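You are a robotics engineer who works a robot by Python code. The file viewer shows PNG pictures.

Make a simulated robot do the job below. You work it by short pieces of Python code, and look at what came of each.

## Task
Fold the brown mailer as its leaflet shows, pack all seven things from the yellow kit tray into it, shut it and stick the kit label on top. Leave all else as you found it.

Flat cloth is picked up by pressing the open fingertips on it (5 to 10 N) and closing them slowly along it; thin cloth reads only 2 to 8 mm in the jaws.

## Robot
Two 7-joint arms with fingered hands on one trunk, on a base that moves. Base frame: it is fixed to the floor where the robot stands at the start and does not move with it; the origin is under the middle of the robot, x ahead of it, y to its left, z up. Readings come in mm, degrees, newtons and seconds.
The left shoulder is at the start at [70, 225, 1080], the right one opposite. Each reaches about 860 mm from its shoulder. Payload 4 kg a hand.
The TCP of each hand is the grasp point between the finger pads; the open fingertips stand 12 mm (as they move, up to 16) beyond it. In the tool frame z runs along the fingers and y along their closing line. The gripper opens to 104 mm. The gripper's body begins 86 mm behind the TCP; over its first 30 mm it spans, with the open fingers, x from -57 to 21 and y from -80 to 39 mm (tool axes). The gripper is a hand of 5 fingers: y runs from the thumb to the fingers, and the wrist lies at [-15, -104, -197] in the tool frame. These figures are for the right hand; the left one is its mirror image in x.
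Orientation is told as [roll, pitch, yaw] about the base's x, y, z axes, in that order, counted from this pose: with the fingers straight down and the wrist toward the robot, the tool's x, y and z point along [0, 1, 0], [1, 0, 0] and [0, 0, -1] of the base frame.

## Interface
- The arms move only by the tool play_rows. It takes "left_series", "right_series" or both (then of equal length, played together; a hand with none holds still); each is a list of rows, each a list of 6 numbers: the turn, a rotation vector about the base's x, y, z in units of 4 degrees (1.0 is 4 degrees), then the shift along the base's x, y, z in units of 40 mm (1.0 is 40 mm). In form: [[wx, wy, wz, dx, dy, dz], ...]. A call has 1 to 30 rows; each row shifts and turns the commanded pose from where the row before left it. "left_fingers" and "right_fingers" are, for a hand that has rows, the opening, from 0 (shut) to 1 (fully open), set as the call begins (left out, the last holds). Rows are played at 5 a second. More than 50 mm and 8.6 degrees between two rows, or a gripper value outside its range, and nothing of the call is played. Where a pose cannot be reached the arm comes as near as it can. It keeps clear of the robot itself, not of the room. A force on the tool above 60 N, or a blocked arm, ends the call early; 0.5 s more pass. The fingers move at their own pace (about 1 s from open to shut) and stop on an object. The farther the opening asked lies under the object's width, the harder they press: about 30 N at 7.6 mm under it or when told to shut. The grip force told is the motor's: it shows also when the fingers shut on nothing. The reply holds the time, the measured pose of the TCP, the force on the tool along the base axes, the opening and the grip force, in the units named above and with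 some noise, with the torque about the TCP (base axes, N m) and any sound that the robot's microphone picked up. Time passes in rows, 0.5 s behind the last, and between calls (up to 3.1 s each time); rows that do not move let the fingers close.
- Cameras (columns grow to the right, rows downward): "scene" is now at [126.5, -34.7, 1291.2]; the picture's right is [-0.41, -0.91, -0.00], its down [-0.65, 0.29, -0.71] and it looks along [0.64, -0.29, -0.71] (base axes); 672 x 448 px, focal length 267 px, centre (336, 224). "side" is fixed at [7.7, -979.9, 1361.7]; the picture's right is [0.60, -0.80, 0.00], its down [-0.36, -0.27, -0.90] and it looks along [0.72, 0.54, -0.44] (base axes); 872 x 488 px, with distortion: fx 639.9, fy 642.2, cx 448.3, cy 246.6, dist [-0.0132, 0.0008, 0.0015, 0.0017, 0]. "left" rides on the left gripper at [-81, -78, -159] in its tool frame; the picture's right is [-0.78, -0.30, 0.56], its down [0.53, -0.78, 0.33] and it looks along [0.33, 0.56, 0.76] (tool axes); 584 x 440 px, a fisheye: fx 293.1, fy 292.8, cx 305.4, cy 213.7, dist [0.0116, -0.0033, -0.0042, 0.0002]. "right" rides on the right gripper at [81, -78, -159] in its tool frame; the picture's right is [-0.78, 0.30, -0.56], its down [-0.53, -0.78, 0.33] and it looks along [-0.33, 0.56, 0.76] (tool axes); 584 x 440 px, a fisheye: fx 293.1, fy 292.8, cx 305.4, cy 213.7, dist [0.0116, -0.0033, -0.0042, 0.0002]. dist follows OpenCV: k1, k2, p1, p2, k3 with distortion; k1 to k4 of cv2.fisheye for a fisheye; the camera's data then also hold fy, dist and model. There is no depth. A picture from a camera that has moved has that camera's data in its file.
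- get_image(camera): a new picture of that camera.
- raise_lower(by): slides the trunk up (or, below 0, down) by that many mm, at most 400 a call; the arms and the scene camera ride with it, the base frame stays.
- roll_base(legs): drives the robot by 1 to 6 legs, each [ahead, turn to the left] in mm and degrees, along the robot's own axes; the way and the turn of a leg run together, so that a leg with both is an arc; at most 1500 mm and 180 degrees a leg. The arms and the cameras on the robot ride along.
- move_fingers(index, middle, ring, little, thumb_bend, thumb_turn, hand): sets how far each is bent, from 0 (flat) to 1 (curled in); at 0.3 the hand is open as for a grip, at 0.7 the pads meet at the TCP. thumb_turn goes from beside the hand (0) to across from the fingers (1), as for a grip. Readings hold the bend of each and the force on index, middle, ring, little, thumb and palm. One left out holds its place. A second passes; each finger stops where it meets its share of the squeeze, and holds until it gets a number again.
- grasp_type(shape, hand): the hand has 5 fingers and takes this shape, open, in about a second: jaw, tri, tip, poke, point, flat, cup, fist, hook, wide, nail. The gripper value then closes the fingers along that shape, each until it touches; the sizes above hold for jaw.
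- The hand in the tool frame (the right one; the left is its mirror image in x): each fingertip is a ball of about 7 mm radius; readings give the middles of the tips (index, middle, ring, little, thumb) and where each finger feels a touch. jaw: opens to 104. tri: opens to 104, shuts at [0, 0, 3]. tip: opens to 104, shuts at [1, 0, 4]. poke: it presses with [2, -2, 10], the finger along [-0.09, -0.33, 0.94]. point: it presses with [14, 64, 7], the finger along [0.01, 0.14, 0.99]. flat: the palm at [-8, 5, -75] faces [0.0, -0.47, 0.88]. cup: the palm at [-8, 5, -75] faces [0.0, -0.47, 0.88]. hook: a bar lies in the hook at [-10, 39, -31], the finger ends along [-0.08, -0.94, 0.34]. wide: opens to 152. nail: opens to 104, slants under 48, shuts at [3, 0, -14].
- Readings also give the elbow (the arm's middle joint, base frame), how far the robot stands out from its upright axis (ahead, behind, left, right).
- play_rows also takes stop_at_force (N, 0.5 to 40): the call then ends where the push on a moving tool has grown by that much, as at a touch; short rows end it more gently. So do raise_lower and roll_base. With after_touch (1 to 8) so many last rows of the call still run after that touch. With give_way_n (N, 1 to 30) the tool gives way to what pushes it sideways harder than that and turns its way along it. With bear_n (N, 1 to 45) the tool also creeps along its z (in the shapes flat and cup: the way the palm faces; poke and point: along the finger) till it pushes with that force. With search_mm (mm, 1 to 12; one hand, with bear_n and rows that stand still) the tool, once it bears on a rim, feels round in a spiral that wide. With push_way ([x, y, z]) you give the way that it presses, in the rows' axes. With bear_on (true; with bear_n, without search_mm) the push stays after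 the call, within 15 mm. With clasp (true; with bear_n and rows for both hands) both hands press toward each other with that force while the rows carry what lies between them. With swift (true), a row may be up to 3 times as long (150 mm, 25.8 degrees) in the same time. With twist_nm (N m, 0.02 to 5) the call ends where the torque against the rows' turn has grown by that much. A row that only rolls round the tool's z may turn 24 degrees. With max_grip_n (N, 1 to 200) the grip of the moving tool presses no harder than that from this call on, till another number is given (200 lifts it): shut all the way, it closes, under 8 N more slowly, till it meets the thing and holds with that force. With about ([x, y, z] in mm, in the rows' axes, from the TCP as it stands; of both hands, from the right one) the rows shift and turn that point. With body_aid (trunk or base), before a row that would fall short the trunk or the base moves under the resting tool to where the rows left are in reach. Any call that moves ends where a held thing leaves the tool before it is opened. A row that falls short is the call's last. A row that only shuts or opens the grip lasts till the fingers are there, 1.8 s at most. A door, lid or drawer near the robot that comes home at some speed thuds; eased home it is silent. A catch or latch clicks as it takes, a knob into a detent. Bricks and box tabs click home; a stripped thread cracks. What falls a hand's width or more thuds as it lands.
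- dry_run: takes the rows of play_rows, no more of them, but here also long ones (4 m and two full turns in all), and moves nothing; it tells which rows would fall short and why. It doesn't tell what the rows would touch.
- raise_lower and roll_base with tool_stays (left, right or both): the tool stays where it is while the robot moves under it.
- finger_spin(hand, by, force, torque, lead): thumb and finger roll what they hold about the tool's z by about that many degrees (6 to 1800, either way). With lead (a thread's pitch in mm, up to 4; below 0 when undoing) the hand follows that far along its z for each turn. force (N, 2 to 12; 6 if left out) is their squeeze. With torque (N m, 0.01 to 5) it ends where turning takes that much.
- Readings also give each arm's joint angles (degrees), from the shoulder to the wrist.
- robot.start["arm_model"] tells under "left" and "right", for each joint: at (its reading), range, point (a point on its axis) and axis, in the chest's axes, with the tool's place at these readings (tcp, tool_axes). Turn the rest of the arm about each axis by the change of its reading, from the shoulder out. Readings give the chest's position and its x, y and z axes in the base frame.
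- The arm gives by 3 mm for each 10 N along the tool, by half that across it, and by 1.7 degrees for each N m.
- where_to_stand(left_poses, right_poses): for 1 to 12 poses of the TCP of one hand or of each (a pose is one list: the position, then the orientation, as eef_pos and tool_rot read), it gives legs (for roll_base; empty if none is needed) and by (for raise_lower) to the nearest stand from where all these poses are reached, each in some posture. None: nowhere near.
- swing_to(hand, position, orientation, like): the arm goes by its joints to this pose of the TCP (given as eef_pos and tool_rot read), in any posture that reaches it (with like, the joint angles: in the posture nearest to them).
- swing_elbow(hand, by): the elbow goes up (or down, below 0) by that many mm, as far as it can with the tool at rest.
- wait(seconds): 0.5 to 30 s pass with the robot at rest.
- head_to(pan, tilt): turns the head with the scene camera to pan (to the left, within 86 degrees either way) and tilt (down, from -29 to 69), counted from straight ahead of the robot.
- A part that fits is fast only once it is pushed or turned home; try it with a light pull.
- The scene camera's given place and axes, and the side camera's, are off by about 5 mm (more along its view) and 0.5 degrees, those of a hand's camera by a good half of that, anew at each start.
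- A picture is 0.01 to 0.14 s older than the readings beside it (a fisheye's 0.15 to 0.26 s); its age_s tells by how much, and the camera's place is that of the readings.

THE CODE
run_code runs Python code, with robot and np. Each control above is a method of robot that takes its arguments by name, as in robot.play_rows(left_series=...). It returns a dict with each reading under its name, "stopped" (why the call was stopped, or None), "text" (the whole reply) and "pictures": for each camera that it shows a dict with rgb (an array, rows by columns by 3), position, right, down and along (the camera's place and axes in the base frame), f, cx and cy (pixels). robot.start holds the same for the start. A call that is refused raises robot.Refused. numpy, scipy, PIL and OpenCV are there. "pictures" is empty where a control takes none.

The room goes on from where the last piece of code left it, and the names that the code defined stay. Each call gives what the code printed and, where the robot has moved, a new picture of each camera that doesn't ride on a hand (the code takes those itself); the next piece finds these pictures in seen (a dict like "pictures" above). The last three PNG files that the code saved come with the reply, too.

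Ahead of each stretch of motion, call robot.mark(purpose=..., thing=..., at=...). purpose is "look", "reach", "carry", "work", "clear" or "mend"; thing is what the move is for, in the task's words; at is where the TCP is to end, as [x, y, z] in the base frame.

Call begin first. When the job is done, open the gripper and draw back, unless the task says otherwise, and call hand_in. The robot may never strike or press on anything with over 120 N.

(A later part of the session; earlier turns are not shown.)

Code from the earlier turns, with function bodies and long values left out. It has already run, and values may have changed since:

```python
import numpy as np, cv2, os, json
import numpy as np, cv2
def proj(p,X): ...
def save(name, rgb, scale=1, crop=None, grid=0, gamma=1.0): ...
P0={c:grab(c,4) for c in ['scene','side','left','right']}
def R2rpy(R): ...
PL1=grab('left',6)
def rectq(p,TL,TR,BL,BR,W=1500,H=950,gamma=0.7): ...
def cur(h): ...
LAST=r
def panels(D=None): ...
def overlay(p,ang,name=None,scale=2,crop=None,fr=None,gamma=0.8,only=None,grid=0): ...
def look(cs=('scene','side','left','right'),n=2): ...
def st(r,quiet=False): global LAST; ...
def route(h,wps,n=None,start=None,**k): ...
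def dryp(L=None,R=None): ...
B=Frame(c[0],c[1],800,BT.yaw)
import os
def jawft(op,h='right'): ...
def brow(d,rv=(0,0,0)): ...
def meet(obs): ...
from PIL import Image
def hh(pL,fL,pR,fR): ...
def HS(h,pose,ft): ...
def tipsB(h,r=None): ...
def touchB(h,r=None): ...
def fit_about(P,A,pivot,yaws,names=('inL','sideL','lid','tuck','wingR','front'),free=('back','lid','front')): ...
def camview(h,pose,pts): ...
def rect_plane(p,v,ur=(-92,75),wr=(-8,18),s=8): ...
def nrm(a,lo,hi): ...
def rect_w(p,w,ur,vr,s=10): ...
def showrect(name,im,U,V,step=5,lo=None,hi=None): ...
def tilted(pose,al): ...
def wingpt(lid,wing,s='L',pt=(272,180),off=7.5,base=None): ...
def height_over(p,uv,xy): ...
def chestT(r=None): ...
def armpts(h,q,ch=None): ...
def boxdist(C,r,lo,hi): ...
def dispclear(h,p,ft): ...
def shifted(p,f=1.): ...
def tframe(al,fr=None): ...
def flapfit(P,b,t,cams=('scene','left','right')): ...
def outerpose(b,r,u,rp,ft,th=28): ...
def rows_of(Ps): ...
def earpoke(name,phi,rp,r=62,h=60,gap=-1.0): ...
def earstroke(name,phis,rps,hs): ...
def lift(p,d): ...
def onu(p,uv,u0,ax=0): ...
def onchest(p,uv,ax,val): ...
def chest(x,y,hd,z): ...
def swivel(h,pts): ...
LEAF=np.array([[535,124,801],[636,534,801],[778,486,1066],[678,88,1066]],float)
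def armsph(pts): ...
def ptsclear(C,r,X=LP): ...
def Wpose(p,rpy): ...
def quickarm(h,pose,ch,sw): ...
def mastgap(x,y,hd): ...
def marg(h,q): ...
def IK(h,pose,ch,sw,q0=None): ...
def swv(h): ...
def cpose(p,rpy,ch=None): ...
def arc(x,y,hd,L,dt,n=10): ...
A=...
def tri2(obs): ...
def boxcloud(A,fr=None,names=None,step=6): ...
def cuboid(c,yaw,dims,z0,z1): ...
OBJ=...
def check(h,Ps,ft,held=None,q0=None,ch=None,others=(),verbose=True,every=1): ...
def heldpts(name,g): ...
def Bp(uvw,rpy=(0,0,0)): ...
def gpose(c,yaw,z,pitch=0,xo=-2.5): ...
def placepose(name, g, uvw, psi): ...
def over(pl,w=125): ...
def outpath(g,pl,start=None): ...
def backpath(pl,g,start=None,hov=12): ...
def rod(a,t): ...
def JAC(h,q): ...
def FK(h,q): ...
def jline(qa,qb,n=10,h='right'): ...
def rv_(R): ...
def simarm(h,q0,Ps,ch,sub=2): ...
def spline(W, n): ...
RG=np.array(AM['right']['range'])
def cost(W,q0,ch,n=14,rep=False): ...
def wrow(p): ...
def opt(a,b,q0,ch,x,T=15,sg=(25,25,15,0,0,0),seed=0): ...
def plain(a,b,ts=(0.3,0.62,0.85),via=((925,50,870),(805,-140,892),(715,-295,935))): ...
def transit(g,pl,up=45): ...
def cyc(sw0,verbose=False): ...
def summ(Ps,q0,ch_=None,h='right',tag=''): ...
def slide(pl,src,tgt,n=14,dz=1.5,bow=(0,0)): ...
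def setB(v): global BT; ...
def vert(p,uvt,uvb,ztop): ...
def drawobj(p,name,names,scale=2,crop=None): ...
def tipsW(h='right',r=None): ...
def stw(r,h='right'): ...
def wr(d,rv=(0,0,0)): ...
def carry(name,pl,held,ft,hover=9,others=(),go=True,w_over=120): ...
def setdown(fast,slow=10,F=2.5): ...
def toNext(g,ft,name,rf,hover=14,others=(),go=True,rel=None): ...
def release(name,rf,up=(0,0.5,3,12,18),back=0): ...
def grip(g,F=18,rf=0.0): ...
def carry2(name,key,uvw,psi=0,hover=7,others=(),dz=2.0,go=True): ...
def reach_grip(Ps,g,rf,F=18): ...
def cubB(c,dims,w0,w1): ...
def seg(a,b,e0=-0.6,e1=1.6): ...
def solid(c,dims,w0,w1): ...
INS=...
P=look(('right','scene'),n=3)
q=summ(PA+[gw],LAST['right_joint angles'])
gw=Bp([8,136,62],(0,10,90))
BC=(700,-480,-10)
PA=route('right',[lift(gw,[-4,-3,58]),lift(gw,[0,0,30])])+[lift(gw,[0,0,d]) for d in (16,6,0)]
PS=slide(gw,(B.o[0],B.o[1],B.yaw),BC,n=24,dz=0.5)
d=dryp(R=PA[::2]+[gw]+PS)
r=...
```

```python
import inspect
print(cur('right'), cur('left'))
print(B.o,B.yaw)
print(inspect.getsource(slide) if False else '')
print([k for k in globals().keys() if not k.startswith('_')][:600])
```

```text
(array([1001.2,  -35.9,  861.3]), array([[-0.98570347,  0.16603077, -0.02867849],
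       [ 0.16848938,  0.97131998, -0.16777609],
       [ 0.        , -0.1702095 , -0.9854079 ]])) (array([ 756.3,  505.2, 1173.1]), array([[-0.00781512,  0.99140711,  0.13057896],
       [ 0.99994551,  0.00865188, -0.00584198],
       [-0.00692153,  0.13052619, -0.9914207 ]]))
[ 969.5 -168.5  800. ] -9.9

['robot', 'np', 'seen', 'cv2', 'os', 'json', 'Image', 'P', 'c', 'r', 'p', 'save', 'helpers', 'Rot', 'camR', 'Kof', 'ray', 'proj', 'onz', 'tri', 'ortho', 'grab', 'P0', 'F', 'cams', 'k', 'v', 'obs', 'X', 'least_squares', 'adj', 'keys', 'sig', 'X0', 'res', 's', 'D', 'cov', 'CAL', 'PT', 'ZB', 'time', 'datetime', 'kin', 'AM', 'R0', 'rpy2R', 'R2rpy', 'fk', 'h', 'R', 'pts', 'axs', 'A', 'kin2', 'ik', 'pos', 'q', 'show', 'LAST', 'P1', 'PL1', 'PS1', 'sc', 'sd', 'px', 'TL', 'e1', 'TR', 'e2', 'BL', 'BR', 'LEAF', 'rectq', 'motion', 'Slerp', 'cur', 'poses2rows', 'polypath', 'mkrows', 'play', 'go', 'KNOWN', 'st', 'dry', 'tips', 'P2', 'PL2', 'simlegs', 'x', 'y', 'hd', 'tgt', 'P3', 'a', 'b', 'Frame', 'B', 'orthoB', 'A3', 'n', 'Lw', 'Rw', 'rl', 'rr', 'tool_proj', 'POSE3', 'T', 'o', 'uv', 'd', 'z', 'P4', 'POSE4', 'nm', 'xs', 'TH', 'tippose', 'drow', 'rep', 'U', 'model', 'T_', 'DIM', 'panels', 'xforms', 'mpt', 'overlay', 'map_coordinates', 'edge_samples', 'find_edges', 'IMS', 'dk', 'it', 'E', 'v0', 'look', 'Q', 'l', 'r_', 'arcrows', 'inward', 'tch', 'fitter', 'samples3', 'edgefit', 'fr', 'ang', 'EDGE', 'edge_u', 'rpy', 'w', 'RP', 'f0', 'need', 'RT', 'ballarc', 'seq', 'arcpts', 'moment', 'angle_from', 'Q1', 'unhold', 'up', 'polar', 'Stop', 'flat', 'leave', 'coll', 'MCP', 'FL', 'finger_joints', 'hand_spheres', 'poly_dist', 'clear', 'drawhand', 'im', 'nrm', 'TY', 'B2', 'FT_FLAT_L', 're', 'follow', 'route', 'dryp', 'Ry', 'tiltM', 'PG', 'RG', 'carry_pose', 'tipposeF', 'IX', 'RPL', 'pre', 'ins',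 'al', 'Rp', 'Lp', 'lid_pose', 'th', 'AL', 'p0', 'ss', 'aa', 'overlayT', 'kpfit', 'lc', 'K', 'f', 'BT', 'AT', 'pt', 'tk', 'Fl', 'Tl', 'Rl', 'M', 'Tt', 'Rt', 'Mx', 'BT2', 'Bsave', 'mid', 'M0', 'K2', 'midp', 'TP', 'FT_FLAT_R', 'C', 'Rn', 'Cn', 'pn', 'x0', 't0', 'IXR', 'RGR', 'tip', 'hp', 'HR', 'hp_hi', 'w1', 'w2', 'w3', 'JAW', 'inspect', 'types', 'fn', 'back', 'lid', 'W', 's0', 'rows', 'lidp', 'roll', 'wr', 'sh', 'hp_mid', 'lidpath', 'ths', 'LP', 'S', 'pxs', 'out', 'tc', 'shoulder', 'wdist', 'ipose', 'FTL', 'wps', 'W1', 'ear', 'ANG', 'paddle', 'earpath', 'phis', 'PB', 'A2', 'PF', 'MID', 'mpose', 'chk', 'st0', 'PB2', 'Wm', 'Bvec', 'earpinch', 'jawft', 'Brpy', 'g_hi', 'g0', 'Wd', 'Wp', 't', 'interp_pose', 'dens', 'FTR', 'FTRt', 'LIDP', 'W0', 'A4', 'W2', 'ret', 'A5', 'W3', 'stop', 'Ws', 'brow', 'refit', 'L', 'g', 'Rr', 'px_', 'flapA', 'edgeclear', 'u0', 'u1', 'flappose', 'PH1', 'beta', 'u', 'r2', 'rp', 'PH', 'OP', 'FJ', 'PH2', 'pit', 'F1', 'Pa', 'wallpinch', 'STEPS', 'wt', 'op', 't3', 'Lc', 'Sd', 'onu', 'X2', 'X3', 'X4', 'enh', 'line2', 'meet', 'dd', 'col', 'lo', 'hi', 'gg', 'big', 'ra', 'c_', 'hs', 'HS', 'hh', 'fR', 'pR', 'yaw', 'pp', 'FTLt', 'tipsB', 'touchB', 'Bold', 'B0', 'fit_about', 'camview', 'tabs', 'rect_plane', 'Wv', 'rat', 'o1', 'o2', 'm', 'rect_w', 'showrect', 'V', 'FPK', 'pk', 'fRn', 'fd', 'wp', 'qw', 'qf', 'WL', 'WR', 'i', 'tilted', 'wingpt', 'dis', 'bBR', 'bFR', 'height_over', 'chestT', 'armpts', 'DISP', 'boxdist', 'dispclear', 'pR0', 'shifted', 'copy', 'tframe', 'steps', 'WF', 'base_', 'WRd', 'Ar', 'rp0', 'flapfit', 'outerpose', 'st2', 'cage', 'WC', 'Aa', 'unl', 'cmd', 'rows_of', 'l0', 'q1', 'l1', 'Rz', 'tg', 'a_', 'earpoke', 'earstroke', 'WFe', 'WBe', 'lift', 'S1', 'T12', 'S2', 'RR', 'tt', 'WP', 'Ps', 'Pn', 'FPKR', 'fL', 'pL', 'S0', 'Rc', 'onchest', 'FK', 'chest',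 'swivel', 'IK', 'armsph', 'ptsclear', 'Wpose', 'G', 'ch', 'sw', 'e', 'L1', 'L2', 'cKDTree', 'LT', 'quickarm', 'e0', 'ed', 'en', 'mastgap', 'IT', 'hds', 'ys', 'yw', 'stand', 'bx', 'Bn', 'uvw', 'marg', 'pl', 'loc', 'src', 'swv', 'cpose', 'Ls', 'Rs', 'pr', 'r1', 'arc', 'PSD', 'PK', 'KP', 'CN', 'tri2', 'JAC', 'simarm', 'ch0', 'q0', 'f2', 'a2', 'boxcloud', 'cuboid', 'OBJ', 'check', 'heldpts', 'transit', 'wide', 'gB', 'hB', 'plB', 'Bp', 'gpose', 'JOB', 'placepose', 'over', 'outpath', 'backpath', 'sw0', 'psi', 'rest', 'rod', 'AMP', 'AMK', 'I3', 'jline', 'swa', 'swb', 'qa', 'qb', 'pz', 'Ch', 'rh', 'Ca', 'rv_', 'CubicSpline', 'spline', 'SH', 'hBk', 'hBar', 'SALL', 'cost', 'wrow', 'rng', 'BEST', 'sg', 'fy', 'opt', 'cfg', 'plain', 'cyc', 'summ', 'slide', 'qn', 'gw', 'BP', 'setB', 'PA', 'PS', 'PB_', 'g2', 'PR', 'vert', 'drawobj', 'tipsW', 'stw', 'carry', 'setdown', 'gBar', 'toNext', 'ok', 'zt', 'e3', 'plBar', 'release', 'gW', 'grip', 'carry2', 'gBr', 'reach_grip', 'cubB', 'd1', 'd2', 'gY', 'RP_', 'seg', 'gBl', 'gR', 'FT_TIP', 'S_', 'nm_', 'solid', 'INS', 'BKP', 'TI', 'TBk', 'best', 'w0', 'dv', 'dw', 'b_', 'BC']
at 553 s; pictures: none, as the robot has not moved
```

```python
Q=look(['scene','side'],1)
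print(type(Q), Q.keys() if isinstance(Q,dict) else len(Q))
print(A)
for c in ['scene','side']:
    save('n_'+c+'.png',Q[c]['rgb'],2)
PS=slide(cur('right'),(B.o[0],B.o[1],B.yaw),BC,n=24,dz=0.5)
print(BC, PS[-1][0], R2rpy(PS[-1][1]))
print(dryp(None,[cur('right')]+PS) if False else '')
d=robot.dry_run(right_series=rows_of([cur('right')]+PS)); print(d['text'])
```

```text
<class 'dict'> dict_keys(['scene', 'side'])
{'front': 84.5, 'back': 83, 'lid': -6.5, 'wingL': -1.7622433045638966, 'wingR': 1, 'earFL': 87.5, 'earFR': 90, 'earBL': 87, 'earBR': 90, 'sideR': 90, 'rimR': 90, 'inR': 90, 'sideL': 90, 'rimL': 90, 'inL': 90}
(700, -480, -10) [ 731.93138226 -347.45552887  861.8       ] [-6.36110936e-15  9.80000000e+00  8.02000000e+01]

every row is in reach
right fingertips at the last pose, as now bent (base frame): [[729.0, -339.0, 856.0], [745.0, -341.0, 857.0], [762.0, -344.0, 859.0], [777.0, -347.0, 872.0], [730.0, -358.0, 860.0]]
at 553 s; pictures: scene, side, n_scene.png, n_side.png
```

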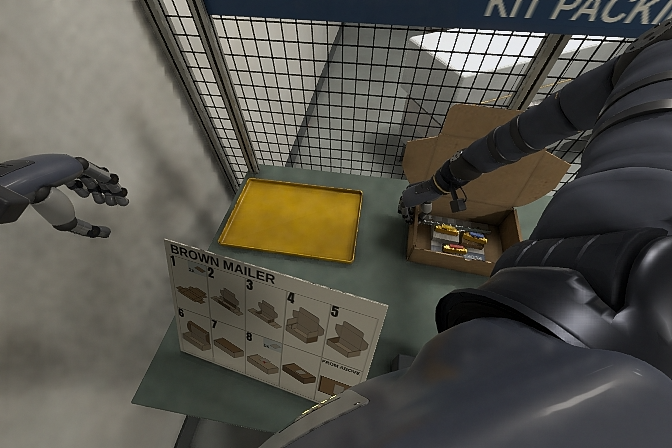

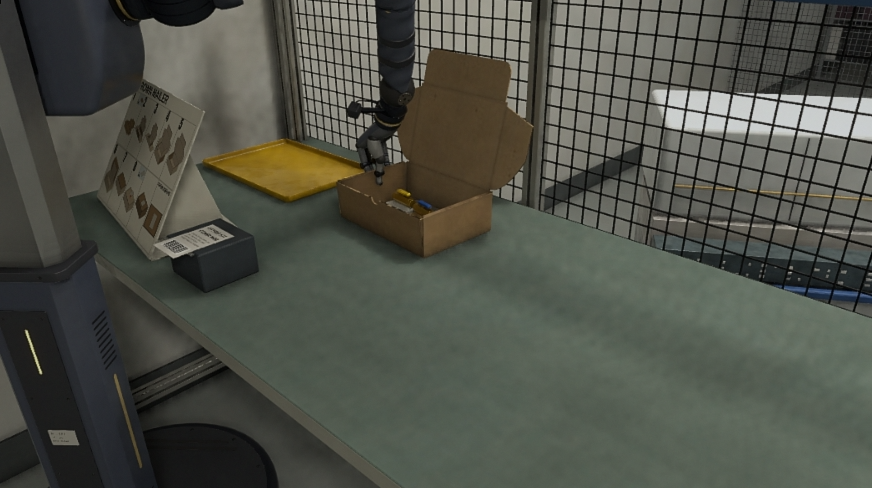

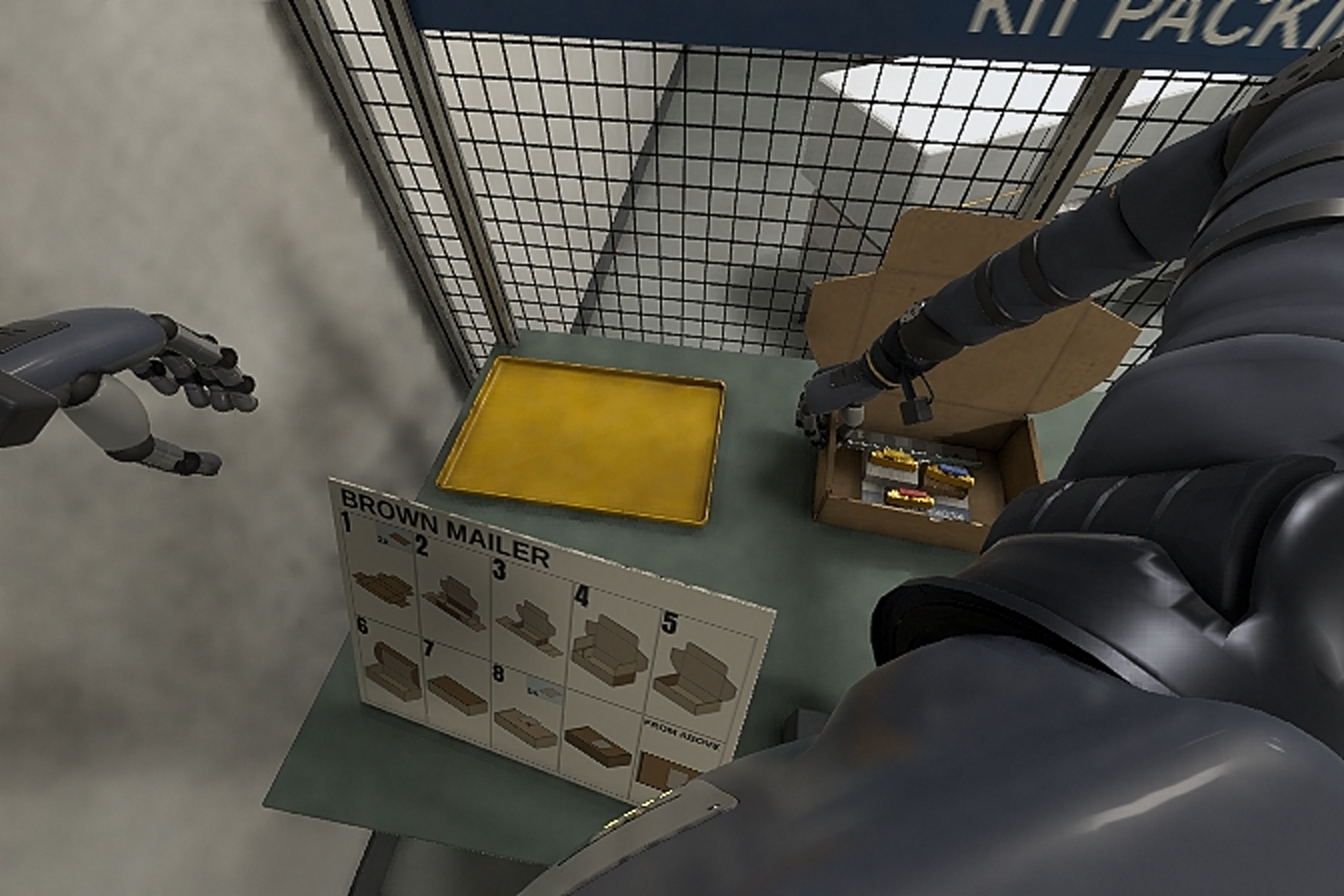

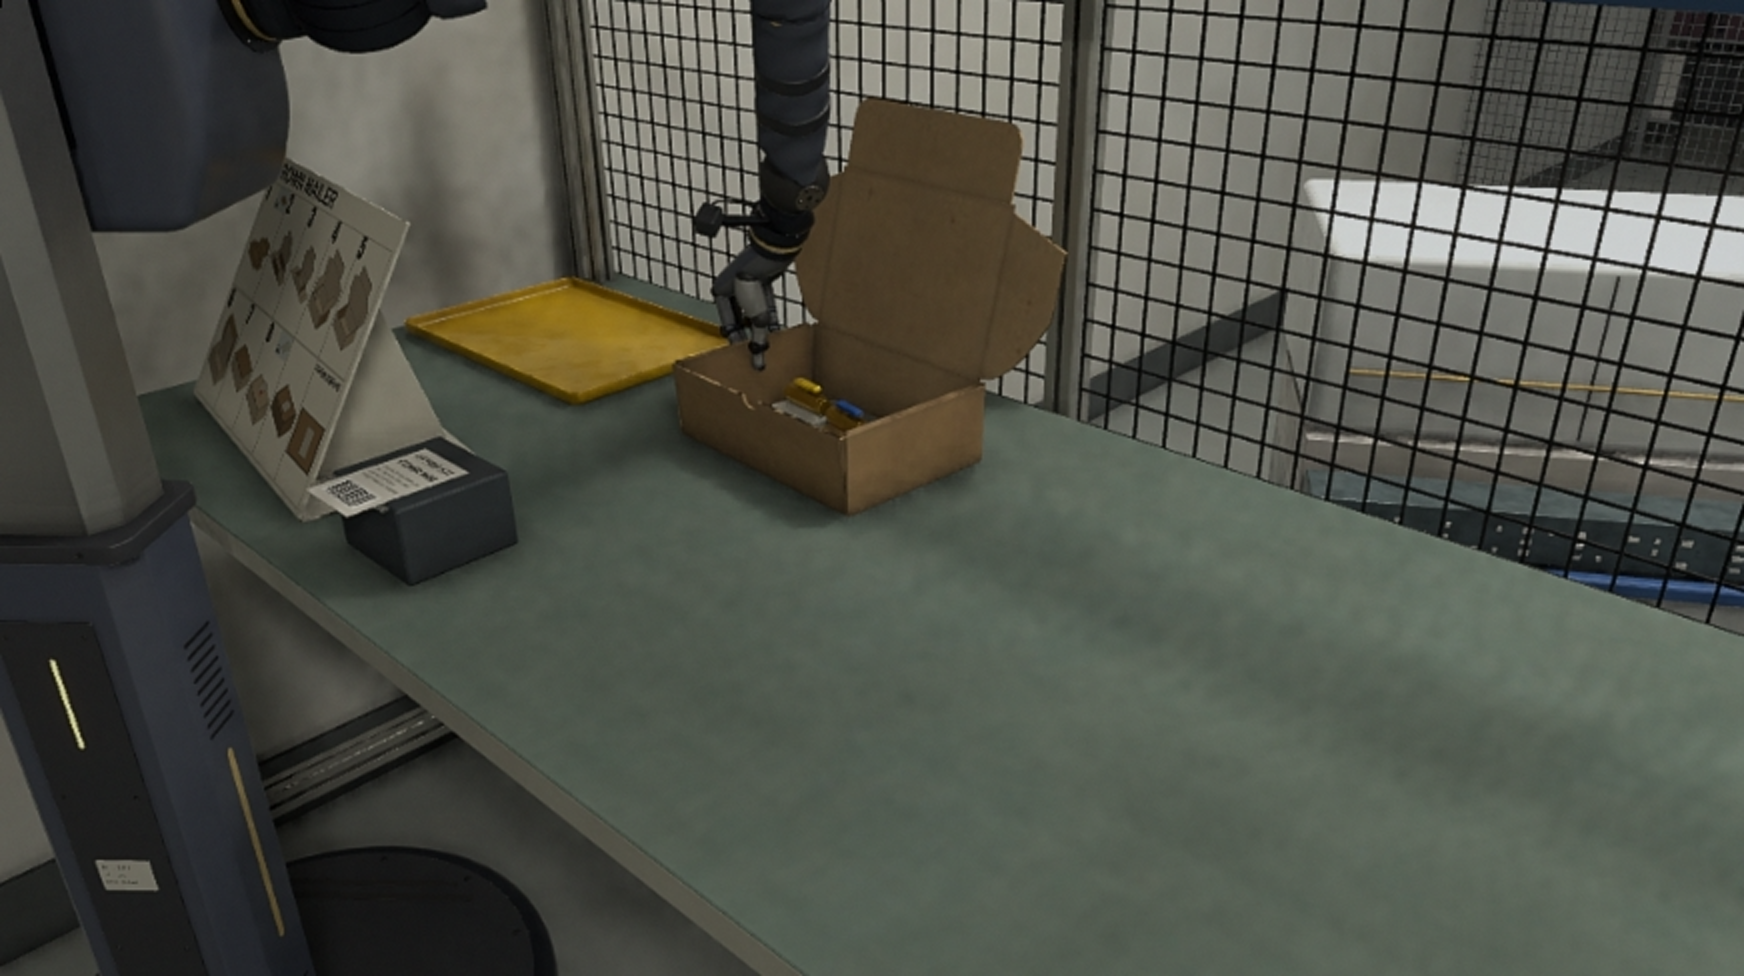

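```python
robot.mark(purpose='carry',thing='brown mailer',at=[float(x) for x in PS[-1][0]])
ROWS=rows_of([cur('right')]+PS)
print(np.round(np.array(ROWS)[:,3:]*40,1)[[0,5,11,17,23]])
r=robot.play_rows(right_series=ROWS)
print(r['text']); LAST=r
setB(BC)
Q=look(['scene','side'],1)
overlay(Q['side'],A,'o_side.png',2)
overlay(Q['scene'],A,'o_scene.png',2)
```

```text
[[ -1.2  -1.3   0. ]
 [-11.6 -13.4   0. ]
 [-17.6 -20.3   0. ]
 [-13.2 -15.3   0. ]
 [ -1.2  -1.3   0. ]]
time: 558.4
left_eef_pos: [756.9, 505.4, 1172.8]
left_tool_rot: [-0.4, -7.5, 0.6]
left_contact_force: [-0.7, -0.7, -0.2]
left_torque: [0.02, 0.01, 0.05]
left_opening: 37.1
left_grasp_force: 0.2
left_shape: jaw
left_bend: [0.56, 0.56, 0.56, 0.56, 0.56, 1.0]
left_finger forces: [0.0, 0.0, 0.1, 0.1, 0.0, 0.0]
left_fingertips: [[-5.8, 25.2, 3.6], [12.0, 25.3, 3.4], [28.2, 25.8, 0.6], [41.8, 28.8, -12.4], [0.6, -26.0, 3.7]]
left_joint angles: [92.4, 54.3, -81.2, 124.4, 69.9, -62.2, 41.0]
left_elbow: [363.6, 679.9, 1309.7]
right_eef_pos: [733.9, -348.0, 860.9]
right_tool_rot: [0.1, 9.8, 80.3]
right_contact_force: [0.9, 1.6, -1.8]
right_torque: [0.09, 0.01, 0.14]
right_opening: 2.5
right_grasp_force: 25.8
right_shape: jaw
right_bend: [0.7, 0.7, 0.7, 0.71, 0.67, 1.0]
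right_finger forces: [14.2, 6.7, 3.6, 2.2, 24.0, 0.0]
right_fingertips: [[4.0, 6.2, 3.9], [-10.3, 7.0, 3.6], [-28.0, 6.9, 0.4], [-44.2, 4.1, -11.6], [-1.3, -12.1, 2.9]]
right_touch: [[3.9, 3.0, 5.1], [-11.0, 2.6, 4.7], [-28.4, 2.3, 0.9], [-44.7, -0.7, -10.9], [-1.0, -6.7, 2.4]]
right_joint angles: [26.1, 106.3, -129.9, 90.2, 38.0, 46.4, -2.2]
right_elbow: [752.1, -303.5, 1361.6]
right joints allow a turn about the tool's z of: [120.0, -200.0]
trunk travel left (down, up): [-792.0, 148.0]
robot x, y, heading: [413.6, 128.8, 35.0]
stands out: [560.0, 270.0, 548.0, 692.0]
chest position: [418.0, 128.7, 1297.2]
chest axes: [[0.815, 0.5795, -0.0005], [-0.5795, 0.815, 0.0001], [0.0005, 0.0002, 1.0]]
head pan, tilt: [-32.0, 55.0]
at 558 s; pictures: scene, side, o_side.png, o_scene.png
```

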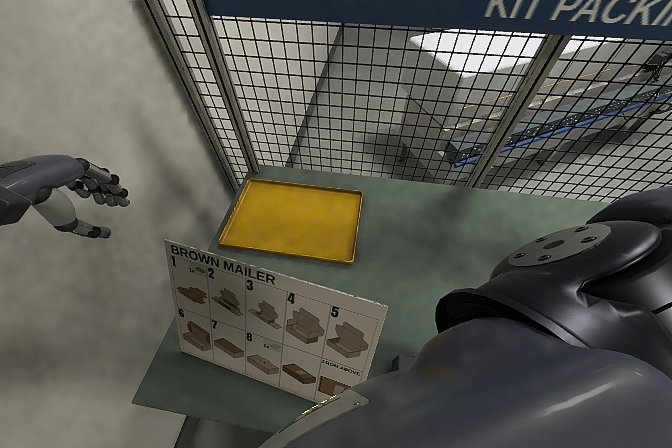

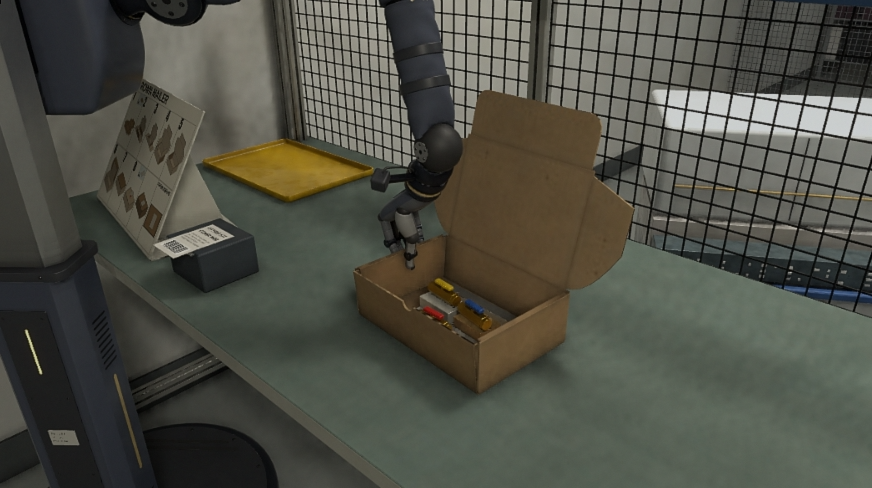

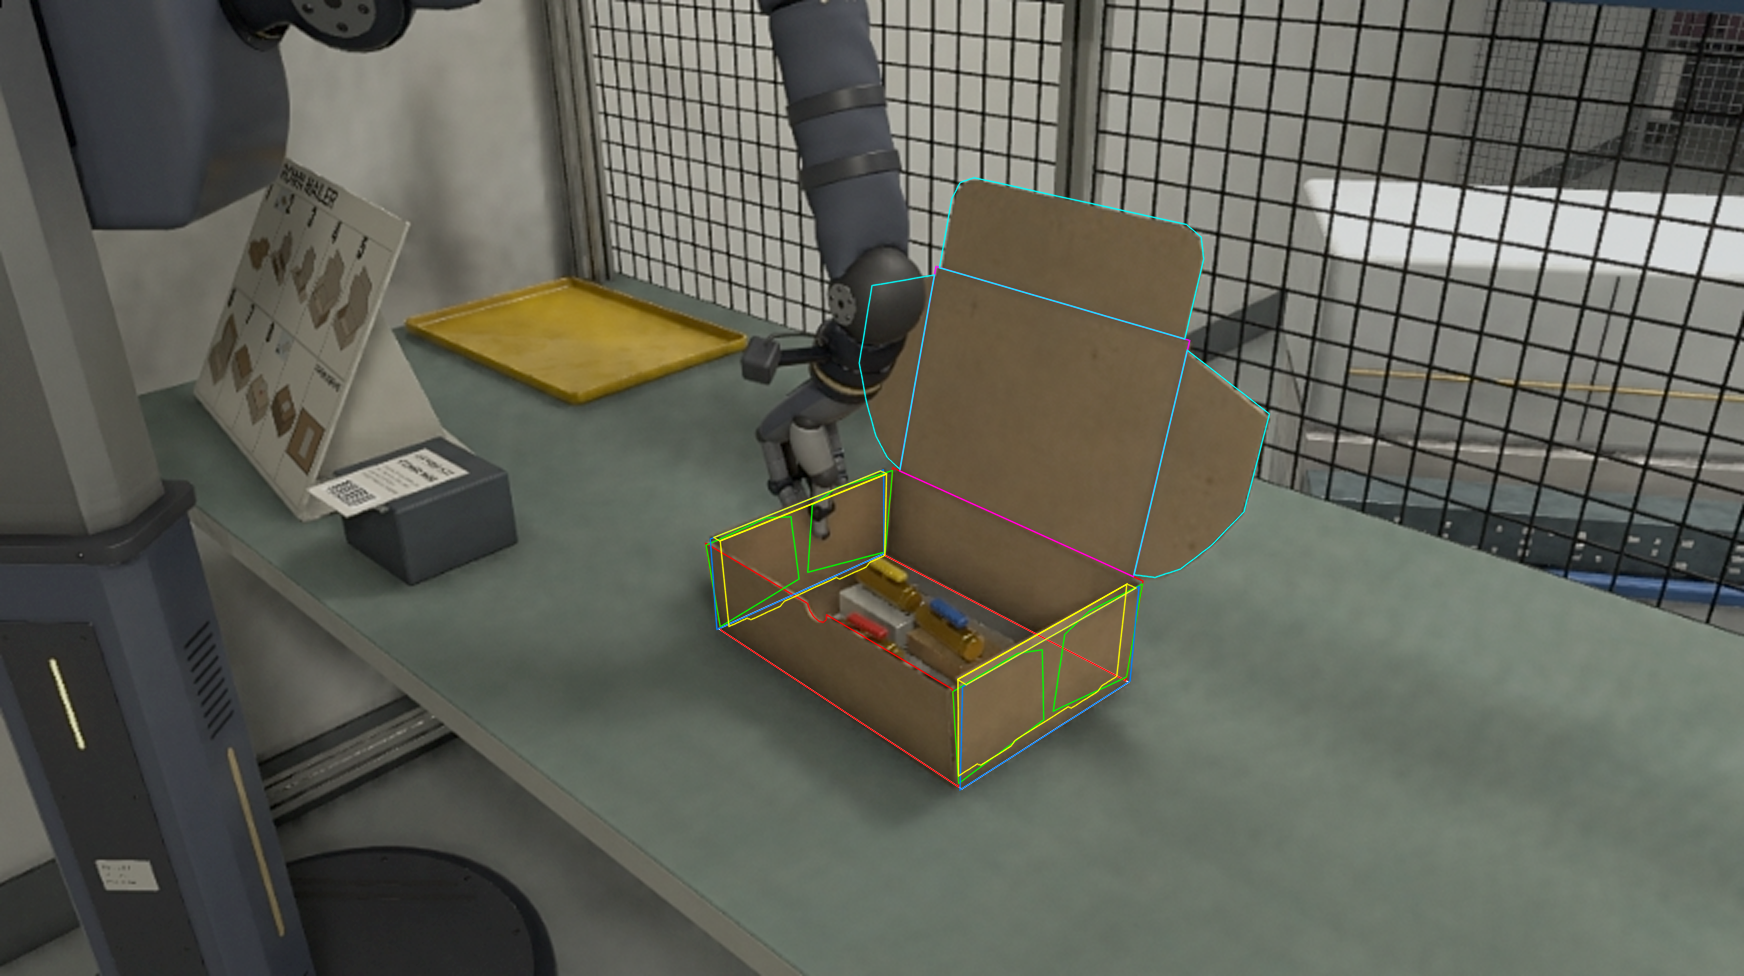

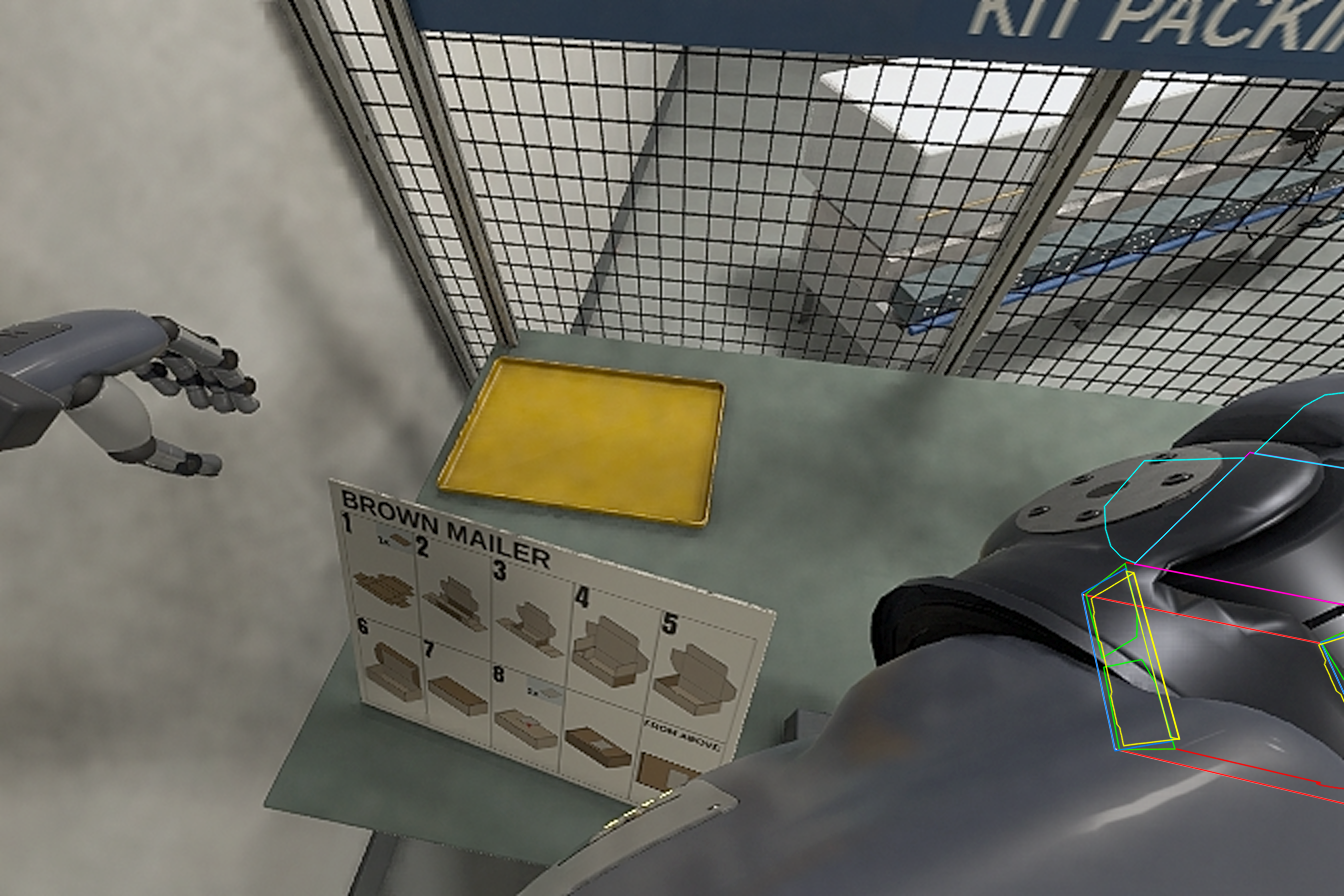

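```python
import types
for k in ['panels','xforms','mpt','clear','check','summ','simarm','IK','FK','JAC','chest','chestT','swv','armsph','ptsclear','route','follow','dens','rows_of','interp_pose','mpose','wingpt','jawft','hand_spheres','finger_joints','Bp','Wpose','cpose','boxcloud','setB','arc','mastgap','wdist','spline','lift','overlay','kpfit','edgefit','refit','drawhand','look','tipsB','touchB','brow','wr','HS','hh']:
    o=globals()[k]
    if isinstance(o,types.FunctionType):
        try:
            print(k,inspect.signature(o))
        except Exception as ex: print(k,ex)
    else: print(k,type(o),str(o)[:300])
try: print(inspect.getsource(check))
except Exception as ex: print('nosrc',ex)
PN=panels()
print(type(PN))
for k,v in PN.items(): print(k, v if not hasattr(v,'shape') else v.shape)
print(RG)
```

```text
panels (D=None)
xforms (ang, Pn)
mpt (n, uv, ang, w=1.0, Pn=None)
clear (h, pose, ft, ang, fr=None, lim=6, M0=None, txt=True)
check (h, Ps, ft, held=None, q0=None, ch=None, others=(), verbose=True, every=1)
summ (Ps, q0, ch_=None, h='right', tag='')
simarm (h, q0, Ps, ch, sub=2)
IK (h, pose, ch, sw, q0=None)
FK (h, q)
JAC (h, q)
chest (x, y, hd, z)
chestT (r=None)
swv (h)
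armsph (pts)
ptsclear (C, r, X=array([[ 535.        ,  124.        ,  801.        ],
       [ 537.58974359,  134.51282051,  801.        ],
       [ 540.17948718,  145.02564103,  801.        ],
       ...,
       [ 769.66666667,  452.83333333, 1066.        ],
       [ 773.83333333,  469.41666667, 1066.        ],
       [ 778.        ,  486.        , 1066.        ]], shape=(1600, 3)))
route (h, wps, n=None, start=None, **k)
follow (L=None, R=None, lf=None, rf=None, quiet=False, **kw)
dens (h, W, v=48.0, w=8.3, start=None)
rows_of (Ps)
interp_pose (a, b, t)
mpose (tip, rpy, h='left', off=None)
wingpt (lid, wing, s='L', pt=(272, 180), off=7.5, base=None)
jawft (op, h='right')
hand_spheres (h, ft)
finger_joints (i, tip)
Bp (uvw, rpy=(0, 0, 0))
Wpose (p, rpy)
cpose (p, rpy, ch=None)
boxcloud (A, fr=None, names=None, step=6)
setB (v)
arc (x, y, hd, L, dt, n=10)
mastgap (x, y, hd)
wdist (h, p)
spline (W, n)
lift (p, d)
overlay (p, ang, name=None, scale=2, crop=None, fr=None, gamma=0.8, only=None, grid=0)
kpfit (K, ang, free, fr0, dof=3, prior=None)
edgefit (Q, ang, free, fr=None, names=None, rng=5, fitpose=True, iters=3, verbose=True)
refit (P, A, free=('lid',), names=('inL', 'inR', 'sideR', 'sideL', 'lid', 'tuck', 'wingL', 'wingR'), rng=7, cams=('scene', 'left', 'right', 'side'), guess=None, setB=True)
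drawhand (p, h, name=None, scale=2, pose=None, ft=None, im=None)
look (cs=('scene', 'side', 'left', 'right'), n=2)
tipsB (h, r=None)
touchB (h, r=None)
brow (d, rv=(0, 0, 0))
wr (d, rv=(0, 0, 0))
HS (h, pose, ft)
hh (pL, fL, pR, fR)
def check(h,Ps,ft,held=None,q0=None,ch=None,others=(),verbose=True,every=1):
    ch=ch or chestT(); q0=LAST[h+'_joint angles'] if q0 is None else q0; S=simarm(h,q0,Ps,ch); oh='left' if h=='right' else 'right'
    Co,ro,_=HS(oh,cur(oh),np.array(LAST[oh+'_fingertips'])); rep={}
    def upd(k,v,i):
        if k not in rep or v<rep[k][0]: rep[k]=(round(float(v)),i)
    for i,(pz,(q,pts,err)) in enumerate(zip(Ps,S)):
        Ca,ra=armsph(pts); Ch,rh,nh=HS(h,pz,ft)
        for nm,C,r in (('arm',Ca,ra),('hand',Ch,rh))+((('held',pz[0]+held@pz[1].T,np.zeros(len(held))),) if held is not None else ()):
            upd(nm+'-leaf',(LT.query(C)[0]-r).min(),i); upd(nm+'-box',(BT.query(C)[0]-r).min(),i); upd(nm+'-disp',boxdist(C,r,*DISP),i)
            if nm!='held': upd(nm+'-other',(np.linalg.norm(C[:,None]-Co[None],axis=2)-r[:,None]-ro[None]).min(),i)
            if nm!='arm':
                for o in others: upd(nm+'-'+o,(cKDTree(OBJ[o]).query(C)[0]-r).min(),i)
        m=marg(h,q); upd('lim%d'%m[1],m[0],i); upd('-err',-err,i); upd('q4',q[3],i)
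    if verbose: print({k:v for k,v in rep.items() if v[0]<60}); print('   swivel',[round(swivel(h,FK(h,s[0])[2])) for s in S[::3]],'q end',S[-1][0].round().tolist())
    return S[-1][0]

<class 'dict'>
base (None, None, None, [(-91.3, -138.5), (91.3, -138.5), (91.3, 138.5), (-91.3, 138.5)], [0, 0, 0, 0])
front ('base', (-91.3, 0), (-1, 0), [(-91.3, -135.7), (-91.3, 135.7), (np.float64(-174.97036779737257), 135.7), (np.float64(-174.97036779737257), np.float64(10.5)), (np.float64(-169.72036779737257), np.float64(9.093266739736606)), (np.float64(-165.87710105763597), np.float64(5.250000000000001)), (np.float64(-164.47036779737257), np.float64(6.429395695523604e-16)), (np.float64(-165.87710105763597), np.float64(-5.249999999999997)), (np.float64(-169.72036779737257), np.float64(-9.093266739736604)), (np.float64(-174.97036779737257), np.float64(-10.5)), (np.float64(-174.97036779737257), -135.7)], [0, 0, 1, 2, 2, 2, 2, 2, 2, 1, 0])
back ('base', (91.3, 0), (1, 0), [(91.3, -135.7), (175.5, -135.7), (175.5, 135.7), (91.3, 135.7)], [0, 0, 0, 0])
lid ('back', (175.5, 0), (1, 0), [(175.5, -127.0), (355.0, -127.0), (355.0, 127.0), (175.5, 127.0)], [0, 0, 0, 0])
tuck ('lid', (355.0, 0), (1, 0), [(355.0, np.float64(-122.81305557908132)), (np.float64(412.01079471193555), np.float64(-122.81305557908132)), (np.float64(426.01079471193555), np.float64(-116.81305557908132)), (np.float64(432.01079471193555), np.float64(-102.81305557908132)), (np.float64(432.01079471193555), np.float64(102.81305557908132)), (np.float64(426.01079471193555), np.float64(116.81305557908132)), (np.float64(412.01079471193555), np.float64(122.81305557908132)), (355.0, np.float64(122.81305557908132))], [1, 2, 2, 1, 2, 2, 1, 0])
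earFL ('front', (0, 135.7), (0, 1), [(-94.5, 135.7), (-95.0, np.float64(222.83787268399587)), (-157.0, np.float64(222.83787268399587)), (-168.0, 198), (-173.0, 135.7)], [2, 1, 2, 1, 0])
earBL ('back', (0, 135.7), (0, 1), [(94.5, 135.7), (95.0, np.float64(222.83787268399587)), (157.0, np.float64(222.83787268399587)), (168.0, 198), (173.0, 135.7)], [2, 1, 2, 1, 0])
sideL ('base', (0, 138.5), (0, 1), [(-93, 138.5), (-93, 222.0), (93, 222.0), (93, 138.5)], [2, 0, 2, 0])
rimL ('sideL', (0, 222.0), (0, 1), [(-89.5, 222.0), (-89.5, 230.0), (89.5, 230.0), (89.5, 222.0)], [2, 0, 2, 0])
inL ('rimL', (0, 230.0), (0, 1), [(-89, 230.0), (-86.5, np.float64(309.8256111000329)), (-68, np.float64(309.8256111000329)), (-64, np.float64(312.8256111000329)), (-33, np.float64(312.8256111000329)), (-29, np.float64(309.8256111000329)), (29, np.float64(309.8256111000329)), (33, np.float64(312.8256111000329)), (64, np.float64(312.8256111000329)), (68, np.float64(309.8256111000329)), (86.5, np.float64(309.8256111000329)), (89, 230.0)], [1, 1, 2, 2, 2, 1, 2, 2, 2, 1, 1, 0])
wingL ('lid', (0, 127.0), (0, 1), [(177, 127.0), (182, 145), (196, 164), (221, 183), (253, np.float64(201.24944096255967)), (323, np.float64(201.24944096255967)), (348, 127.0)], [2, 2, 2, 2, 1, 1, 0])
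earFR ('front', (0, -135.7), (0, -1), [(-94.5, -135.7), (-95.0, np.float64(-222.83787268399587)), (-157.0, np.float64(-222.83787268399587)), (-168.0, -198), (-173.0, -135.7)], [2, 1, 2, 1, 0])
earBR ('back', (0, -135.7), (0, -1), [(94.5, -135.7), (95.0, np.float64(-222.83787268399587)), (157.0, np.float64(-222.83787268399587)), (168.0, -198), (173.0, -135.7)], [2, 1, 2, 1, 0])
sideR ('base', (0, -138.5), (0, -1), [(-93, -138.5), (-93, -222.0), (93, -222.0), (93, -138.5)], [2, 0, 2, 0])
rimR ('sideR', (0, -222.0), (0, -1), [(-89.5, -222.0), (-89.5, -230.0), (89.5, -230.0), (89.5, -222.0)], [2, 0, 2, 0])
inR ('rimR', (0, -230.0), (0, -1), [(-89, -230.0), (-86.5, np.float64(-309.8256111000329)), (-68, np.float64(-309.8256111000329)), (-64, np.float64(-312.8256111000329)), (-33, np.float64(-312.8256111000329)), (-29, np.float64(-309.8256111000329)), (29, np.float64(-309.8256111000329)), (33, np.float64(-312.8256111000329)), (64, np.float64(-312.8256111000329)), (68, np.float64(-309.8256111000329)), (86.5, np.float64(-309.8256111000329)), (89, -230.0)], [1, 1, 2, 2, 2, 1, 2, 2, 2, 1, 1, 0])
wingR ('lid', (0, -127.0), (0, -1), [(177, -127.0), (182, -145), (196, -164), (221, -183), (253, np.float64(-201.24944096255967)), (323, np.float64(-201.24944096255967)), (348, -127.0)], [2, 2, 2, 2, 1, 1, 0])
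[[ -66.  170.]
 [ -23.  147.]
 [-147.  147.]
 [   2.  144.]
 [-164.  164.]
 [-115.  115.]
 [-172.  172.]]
at 558 s; pictures: none, as the robot has not moved
```

```python
fs=sorted(os.listdir('.'),key=lambda f:os.path.getmtime(f))
print(os.getcwd(),len(fs)); print(fs[:80])
print(type(LEAF), LEAF)
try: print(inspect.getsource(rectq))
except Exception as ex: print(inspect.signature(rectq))
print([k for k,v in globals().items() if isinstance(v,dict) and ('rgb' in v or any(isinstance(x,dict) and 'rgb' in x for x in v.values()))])
```

```text
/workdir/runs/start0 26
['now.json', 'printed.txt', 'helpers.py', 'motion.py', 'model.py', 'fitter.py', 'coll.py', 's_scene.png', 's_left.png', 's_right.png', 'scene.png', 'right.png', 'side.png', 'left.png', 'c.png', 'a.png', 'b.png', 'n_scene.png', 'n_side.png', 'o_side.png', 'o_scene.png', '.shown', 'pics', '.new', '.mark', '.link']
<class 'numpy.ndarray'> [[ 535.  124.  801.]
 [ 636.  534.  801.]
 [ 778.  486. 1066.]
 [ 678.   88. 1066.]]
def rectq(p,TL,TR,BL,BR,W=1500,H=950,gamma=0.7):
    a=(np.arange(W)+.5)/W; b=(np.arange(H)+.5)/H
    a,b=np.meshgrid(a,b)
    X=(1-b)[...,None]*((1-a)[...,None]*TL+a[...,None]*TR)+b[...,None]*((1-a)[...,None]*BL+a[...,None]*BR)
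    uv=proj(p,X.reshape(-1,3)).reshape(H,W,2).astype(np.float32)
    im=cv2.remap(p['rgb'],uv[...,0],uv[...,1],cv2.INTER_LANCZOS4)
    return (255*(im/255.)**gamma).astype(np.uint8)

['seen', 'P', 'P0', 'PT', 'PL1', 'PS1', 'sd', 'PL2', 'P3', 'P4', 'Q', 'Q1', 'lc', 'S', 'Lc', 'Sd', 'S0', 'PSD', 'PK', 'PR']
at 558 s; pictures: none, as the robot has not moved
```

```python
print(os.listdir('pics')[:20], len(os.listdir('pics')))
def allpics():
    out=[]
    for k,v in list(globals().items()):
        if isinstance(v,dict):
            if 'rgb' in v: out.append((k,v))
            else:
                for kk,x in v.items():
                    if isinstance(x,dict) and 'rgb' in x: out.append((k+'.'+str(kk),x))
    return out
cen=LEAF[0]*0.6+LEAF[1]*0.15+LEAF[3]*0.2+LEAF[2]*0.05
for k,p_ in allpics():
    try:
        uv=proj(p_,np.array([cen,cen+[0,10,0],cen+[4.8,0,8.8]]))
        print(k,np.round(p_['position']),uv[0].round(),np.linalg.norm(uv[1]-uv[0]).round(1),np.linalg.norm(uv[2]-uv[0]).round(1))
    except Exception as ex: print(k,ex)
```

```text
['1530_scene.json', '1353_scene.png', '171_side.png', '1658_left.png', '222_right.json', '1926_side.json', '1680_side.png', '1013_right.json', '001_scene.png', '371_right.json', '643_side.png', '1703_scene.png', '576_scene.json', '1144_side.json', '221_right.png', '1212_left.png', '595_side.png', '1442_scene.json', '021_right.json', '816_side.json'] 3850
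seen.scene [ 532.  162. 1495.] [321. 375.] 4.9 3.2
seen.side [   8. -980. 1362.] [154. 207.] 3.0 5.0
P.right [ 803. -201. 1050.] [ 154. -107.] 4.3 6.6
P.scene [ 538.  161. 1487.] [321. 378.] 4.9 3.2
P0.scene [ 126.  -35. 1291.] [135. 257.] 5.9 5.0
P0.side [   8. -980. 1362.] [154. 207.] 3.0 5.0
P0.left [ 477. -166. 1335.] [278. 345.] 4.0 4.1
P0.right [ 260. -325. 1211.] [42. -9.] 2.6 5.0
PT [ 303. -442. 1489.] [241. 285.] 2.3 2.9
PL1 [ 252.  359. 1229.] [444.  75.] 5.4 5.8
PS1 [   8. -980. 1362.] [154. 207.] 3.0 5.0
sd [   9. -979. 1361.] [151. 210.] 3.0 5.0
PL2 [ 300. -246. 1222.] [307. 577.] 3.0 5.6
P3.scene [ 272. -504. 1496.] [ 10. 316.] 4.9 4.3
P3.side [   8. -980. 1362.] [154. 207.] 3.0 5.0
P3.right [ 393. -781. 1295.] [-106.   57.] 0.7 3.6
P3.left [ 501. -316. 1221.] [200. 426.] 2.8 4.8
P4.left [ 577. -449. 1002.] [471. 646.] 0.5 6.0
P4.right [ 353. -495.  986.] [-82. -31.] 0.7 6.1
P4.side [   8. -980. 1362.] [154. 207.] 3.0 5.0
P4.scene [ 272. -504. 1496.] [ 10. 316.] 4.9 4.3
Q.scene [ 538.  161. 1487.] [321. 378.] 4.9 3.2
Q.side [   9. -979. 1361.] [151. 210.] 3.0 5.0
Q1.left [ 512. -444.  952.] [454. 641.] 0.6 6.4
Q1.scene [ 273. -505. 1489.] [  7. 319.] 5.0 4.4
lc [ 625. -306.  885.] [343. 471.] 0.6 10.9
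S [   9. -979. 1361.] [151. 210.] 3.0 5.0
Lc [ 451. -492.  953.] [400. 670.] 0.4 6.6
Sd [   9. -979. 1361.] [151. 210.] 3.0 5.0
S0 [   8. -980. 1362.] [154. 207.] 3.0 5.0
PSD [   9. -979. 1361.] [151. 210.] 3.0 5.0
PK.scene [ 538.  161. 1487.] [321. 378.] 4.9 3.2
PK.side [   9. -979. 1361.] [151. 210.] 3.0 5.0
PK.left [ 655.  427. 1322.] [640. 303.] 6.0 4.1
PK.right [ 854.  190. 1309.] [-33. 413.] 7.8 0.2
PR [ 930.  -57. 1035.] [  75. -103.] 7.1 5.7
at 558 s; pictures: none, as the robot has not moved
```

```python
import glob
j=json.load(open('pics/1530_scene.json')); print(j)
c8=LEAF[0]*0.7+LEAF[1]*0.1+LEAF[3]*0.2
res_=[]
for f in glob.glob('pics/*.json'):
    j=json.load(open(f)); 
    try:
        pos=np.array(j['position']); Rm=np.array([j['right'],j['down'],j['along']])
    except Exception: continue
    x=Rm@(c8-pos)
    if x[2]<=0: continue
    dist=np.linalg.norm(x); off=np.degrees(np.arctan2(np.hypot(x[0],x[1]),x[2]))
    nrm_=np.cross(LEAF[1]-LEAF[0],LEAF[3]-LEAF[0]); nrm_/=np.linalg.norm(nrm_)
    inc=abs(nrm_@(c8-pos))/dist; side_=np.sign(nrm_@(pos-c8))
    res_.append((round(float(j['f'])/dist*inc**.5,3),f,round(off),round(inc,2),side_,pos.round().tolist()))
res_=[x for x in res_ if x[2]<55 and 'side' not in x[1]]
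res_.sort(reverse=True)
seenp=set()
for x in res_:
    key=tuple((np.array(x[5])/15).round())
    if key in seenp: continue
    seenp.add(key); print(x)
    if len(seenp)>25: break
```

```text
{'position': [292.3, -528.2, 1457.5], 'right': [-0.314, -0.9494, 0.0002], 'down': [-0.7856, 0.2597, -0.5615], 'along': [0.5331, -0.1765, -0.8275], 'f': 267.2, 'cx': 336.0, 'cy': 224.0, 'age_s': 0.036}
(np.float64(0.531), 'pics/037_left.json', 42, np.float64(0.93), np.float64(-1.0), [252.0, 359.0, 1229.0])
(np.float64(0.375), 'pics/009_scene.json', 34, np.float64(0.84), np.float64(-1.0), [126.0, -35.0, 1291.0])
(np.float64(0.324), 'pics/017_left.json', 26, np.float64(0.42), np.float64(-1.0), [477.0, -166.0, 1335.0])
(np.float64(0.307), 'pics/2091_scene.json', 31, np.float64(0.54), np.float64(-1.0), [531.0, 162.0, 1494.0])
(np.float64(0.307), 'pics/1871_scene.json', 31, np.float64(0.54), np.float64(-1.0), [532.0, 161.0, 1492.0])
(np.float64(0.303), 'pics/031_scene.json', 18, np.float64(0.84), np.float64(-1.0), [123.0, 46.0, 1517.0])
(np.float64(0.235), 'pics/072_left.json', 45, np.float64(0.23), np.float64(-1.0), [501.0, -316.0, 1221.0])
(np.float64(0.196), 'pics/1755_scene.json', 23, np.float64(0.46), np.float64(-1.0), [296.0, -447.0, 1492.0])
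(np.float64(0.195), 'pics/1745_scene.json', 23, np.float64(0.46), np.float64(-1.0), [296.0, -447.0, 1494.0])
(np.float64(0.186), 'pics/341_scene.json', 53, np.float64(0.47), np.float64(-1.0), [233.0, -508.0, 1496.0])
(np.float64(0.184), 'pics/288_scene.json', 50, np.float64(0.45), np.float64(-1.0), [267.0, -503.0, 1496.0])
(np.float64(0.083), 'pics/587_right.json', 47, np.float64(0.11), np.float64(-1.0), [216.0, -965.0, 991.0])
(np.float64(0.073), 'pics/437_right.json', 43, np.float64(0.07), np.float64(-1.0), [341.0, -879.0, 1054.0])
(np.float64(0.05), 'pics/742_right.json', 52, np.float64(0.03), np.float64(-1.0), [387.0, -810.0, 1003.0])
(np.float64(0.05), 'pics/698_right.json', 45, np.float64(0.03), np.float64(-1.0), [378.0, -824.0, 997.0])
(np.float64(0.049), 'pics/731_right.json', 51, np.float64(0.03), np.float64(-1.0), [382.0, -819.0, 998.0])
(np.float64(0.044), 'pics/675_right.json', 24, np.float64(0.03), np.float64(-1.0), [347.0, -909.0, 978.0])
(np.float64(0.04), 'pics/501_right.json', 32, np.float64(0.02), np.float64(1.0), [332.0, -949.0, 853.0])
(np.float64(0.037), 'pics/685_right.json', 27, np.float64(0.02), np.float64(-1.0), [365.0, -871.0, 970.0])
(np.float64(0.037), 'pics/641_right.json', 32, np.float64(0.02), np.float64(-1.0), [300.0, -1070.0, 968.0])
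(np.float64(0.036), 'pics/663_right.json', 32, np.float64(0.02), np.float64(-1.0), [300.0, -1070.0, 967.0])
(np.float64(0.032), 'pics/622_right.json', 51, np.float64(0.02), np.float64(-1.0), [342.0, -937.0, 955.0])
(np.float64(0.02), 'pics/599_right.json', 51, np.float64(0.01), np.float64(-1.0), [352.0, -941.0, 954.0])
(np.float64(0.018), 'pics/612_right.json', 51, np.float64(0.0), np.float64(-1.0), [353.0, -942.0, 952.0])
at 558 s; pictures: none, as the robot has not moved
```

```python
i1=rectq(PL1,LEAF[2],LEAF[3],LEAF[1],LEAF[0],W=1800,H=1260)
i2=rectq(P0['scene'],LEAF[2],LEAF[3],LEAF[1],LEAF[0],W=1800,H=1260)
Image.fromarray(i1[620:]).save('a.png'); Image.fromarray(i2[620:]).save('b.png')
```

```text
at 558 s; pictures: a.png, b.png
```

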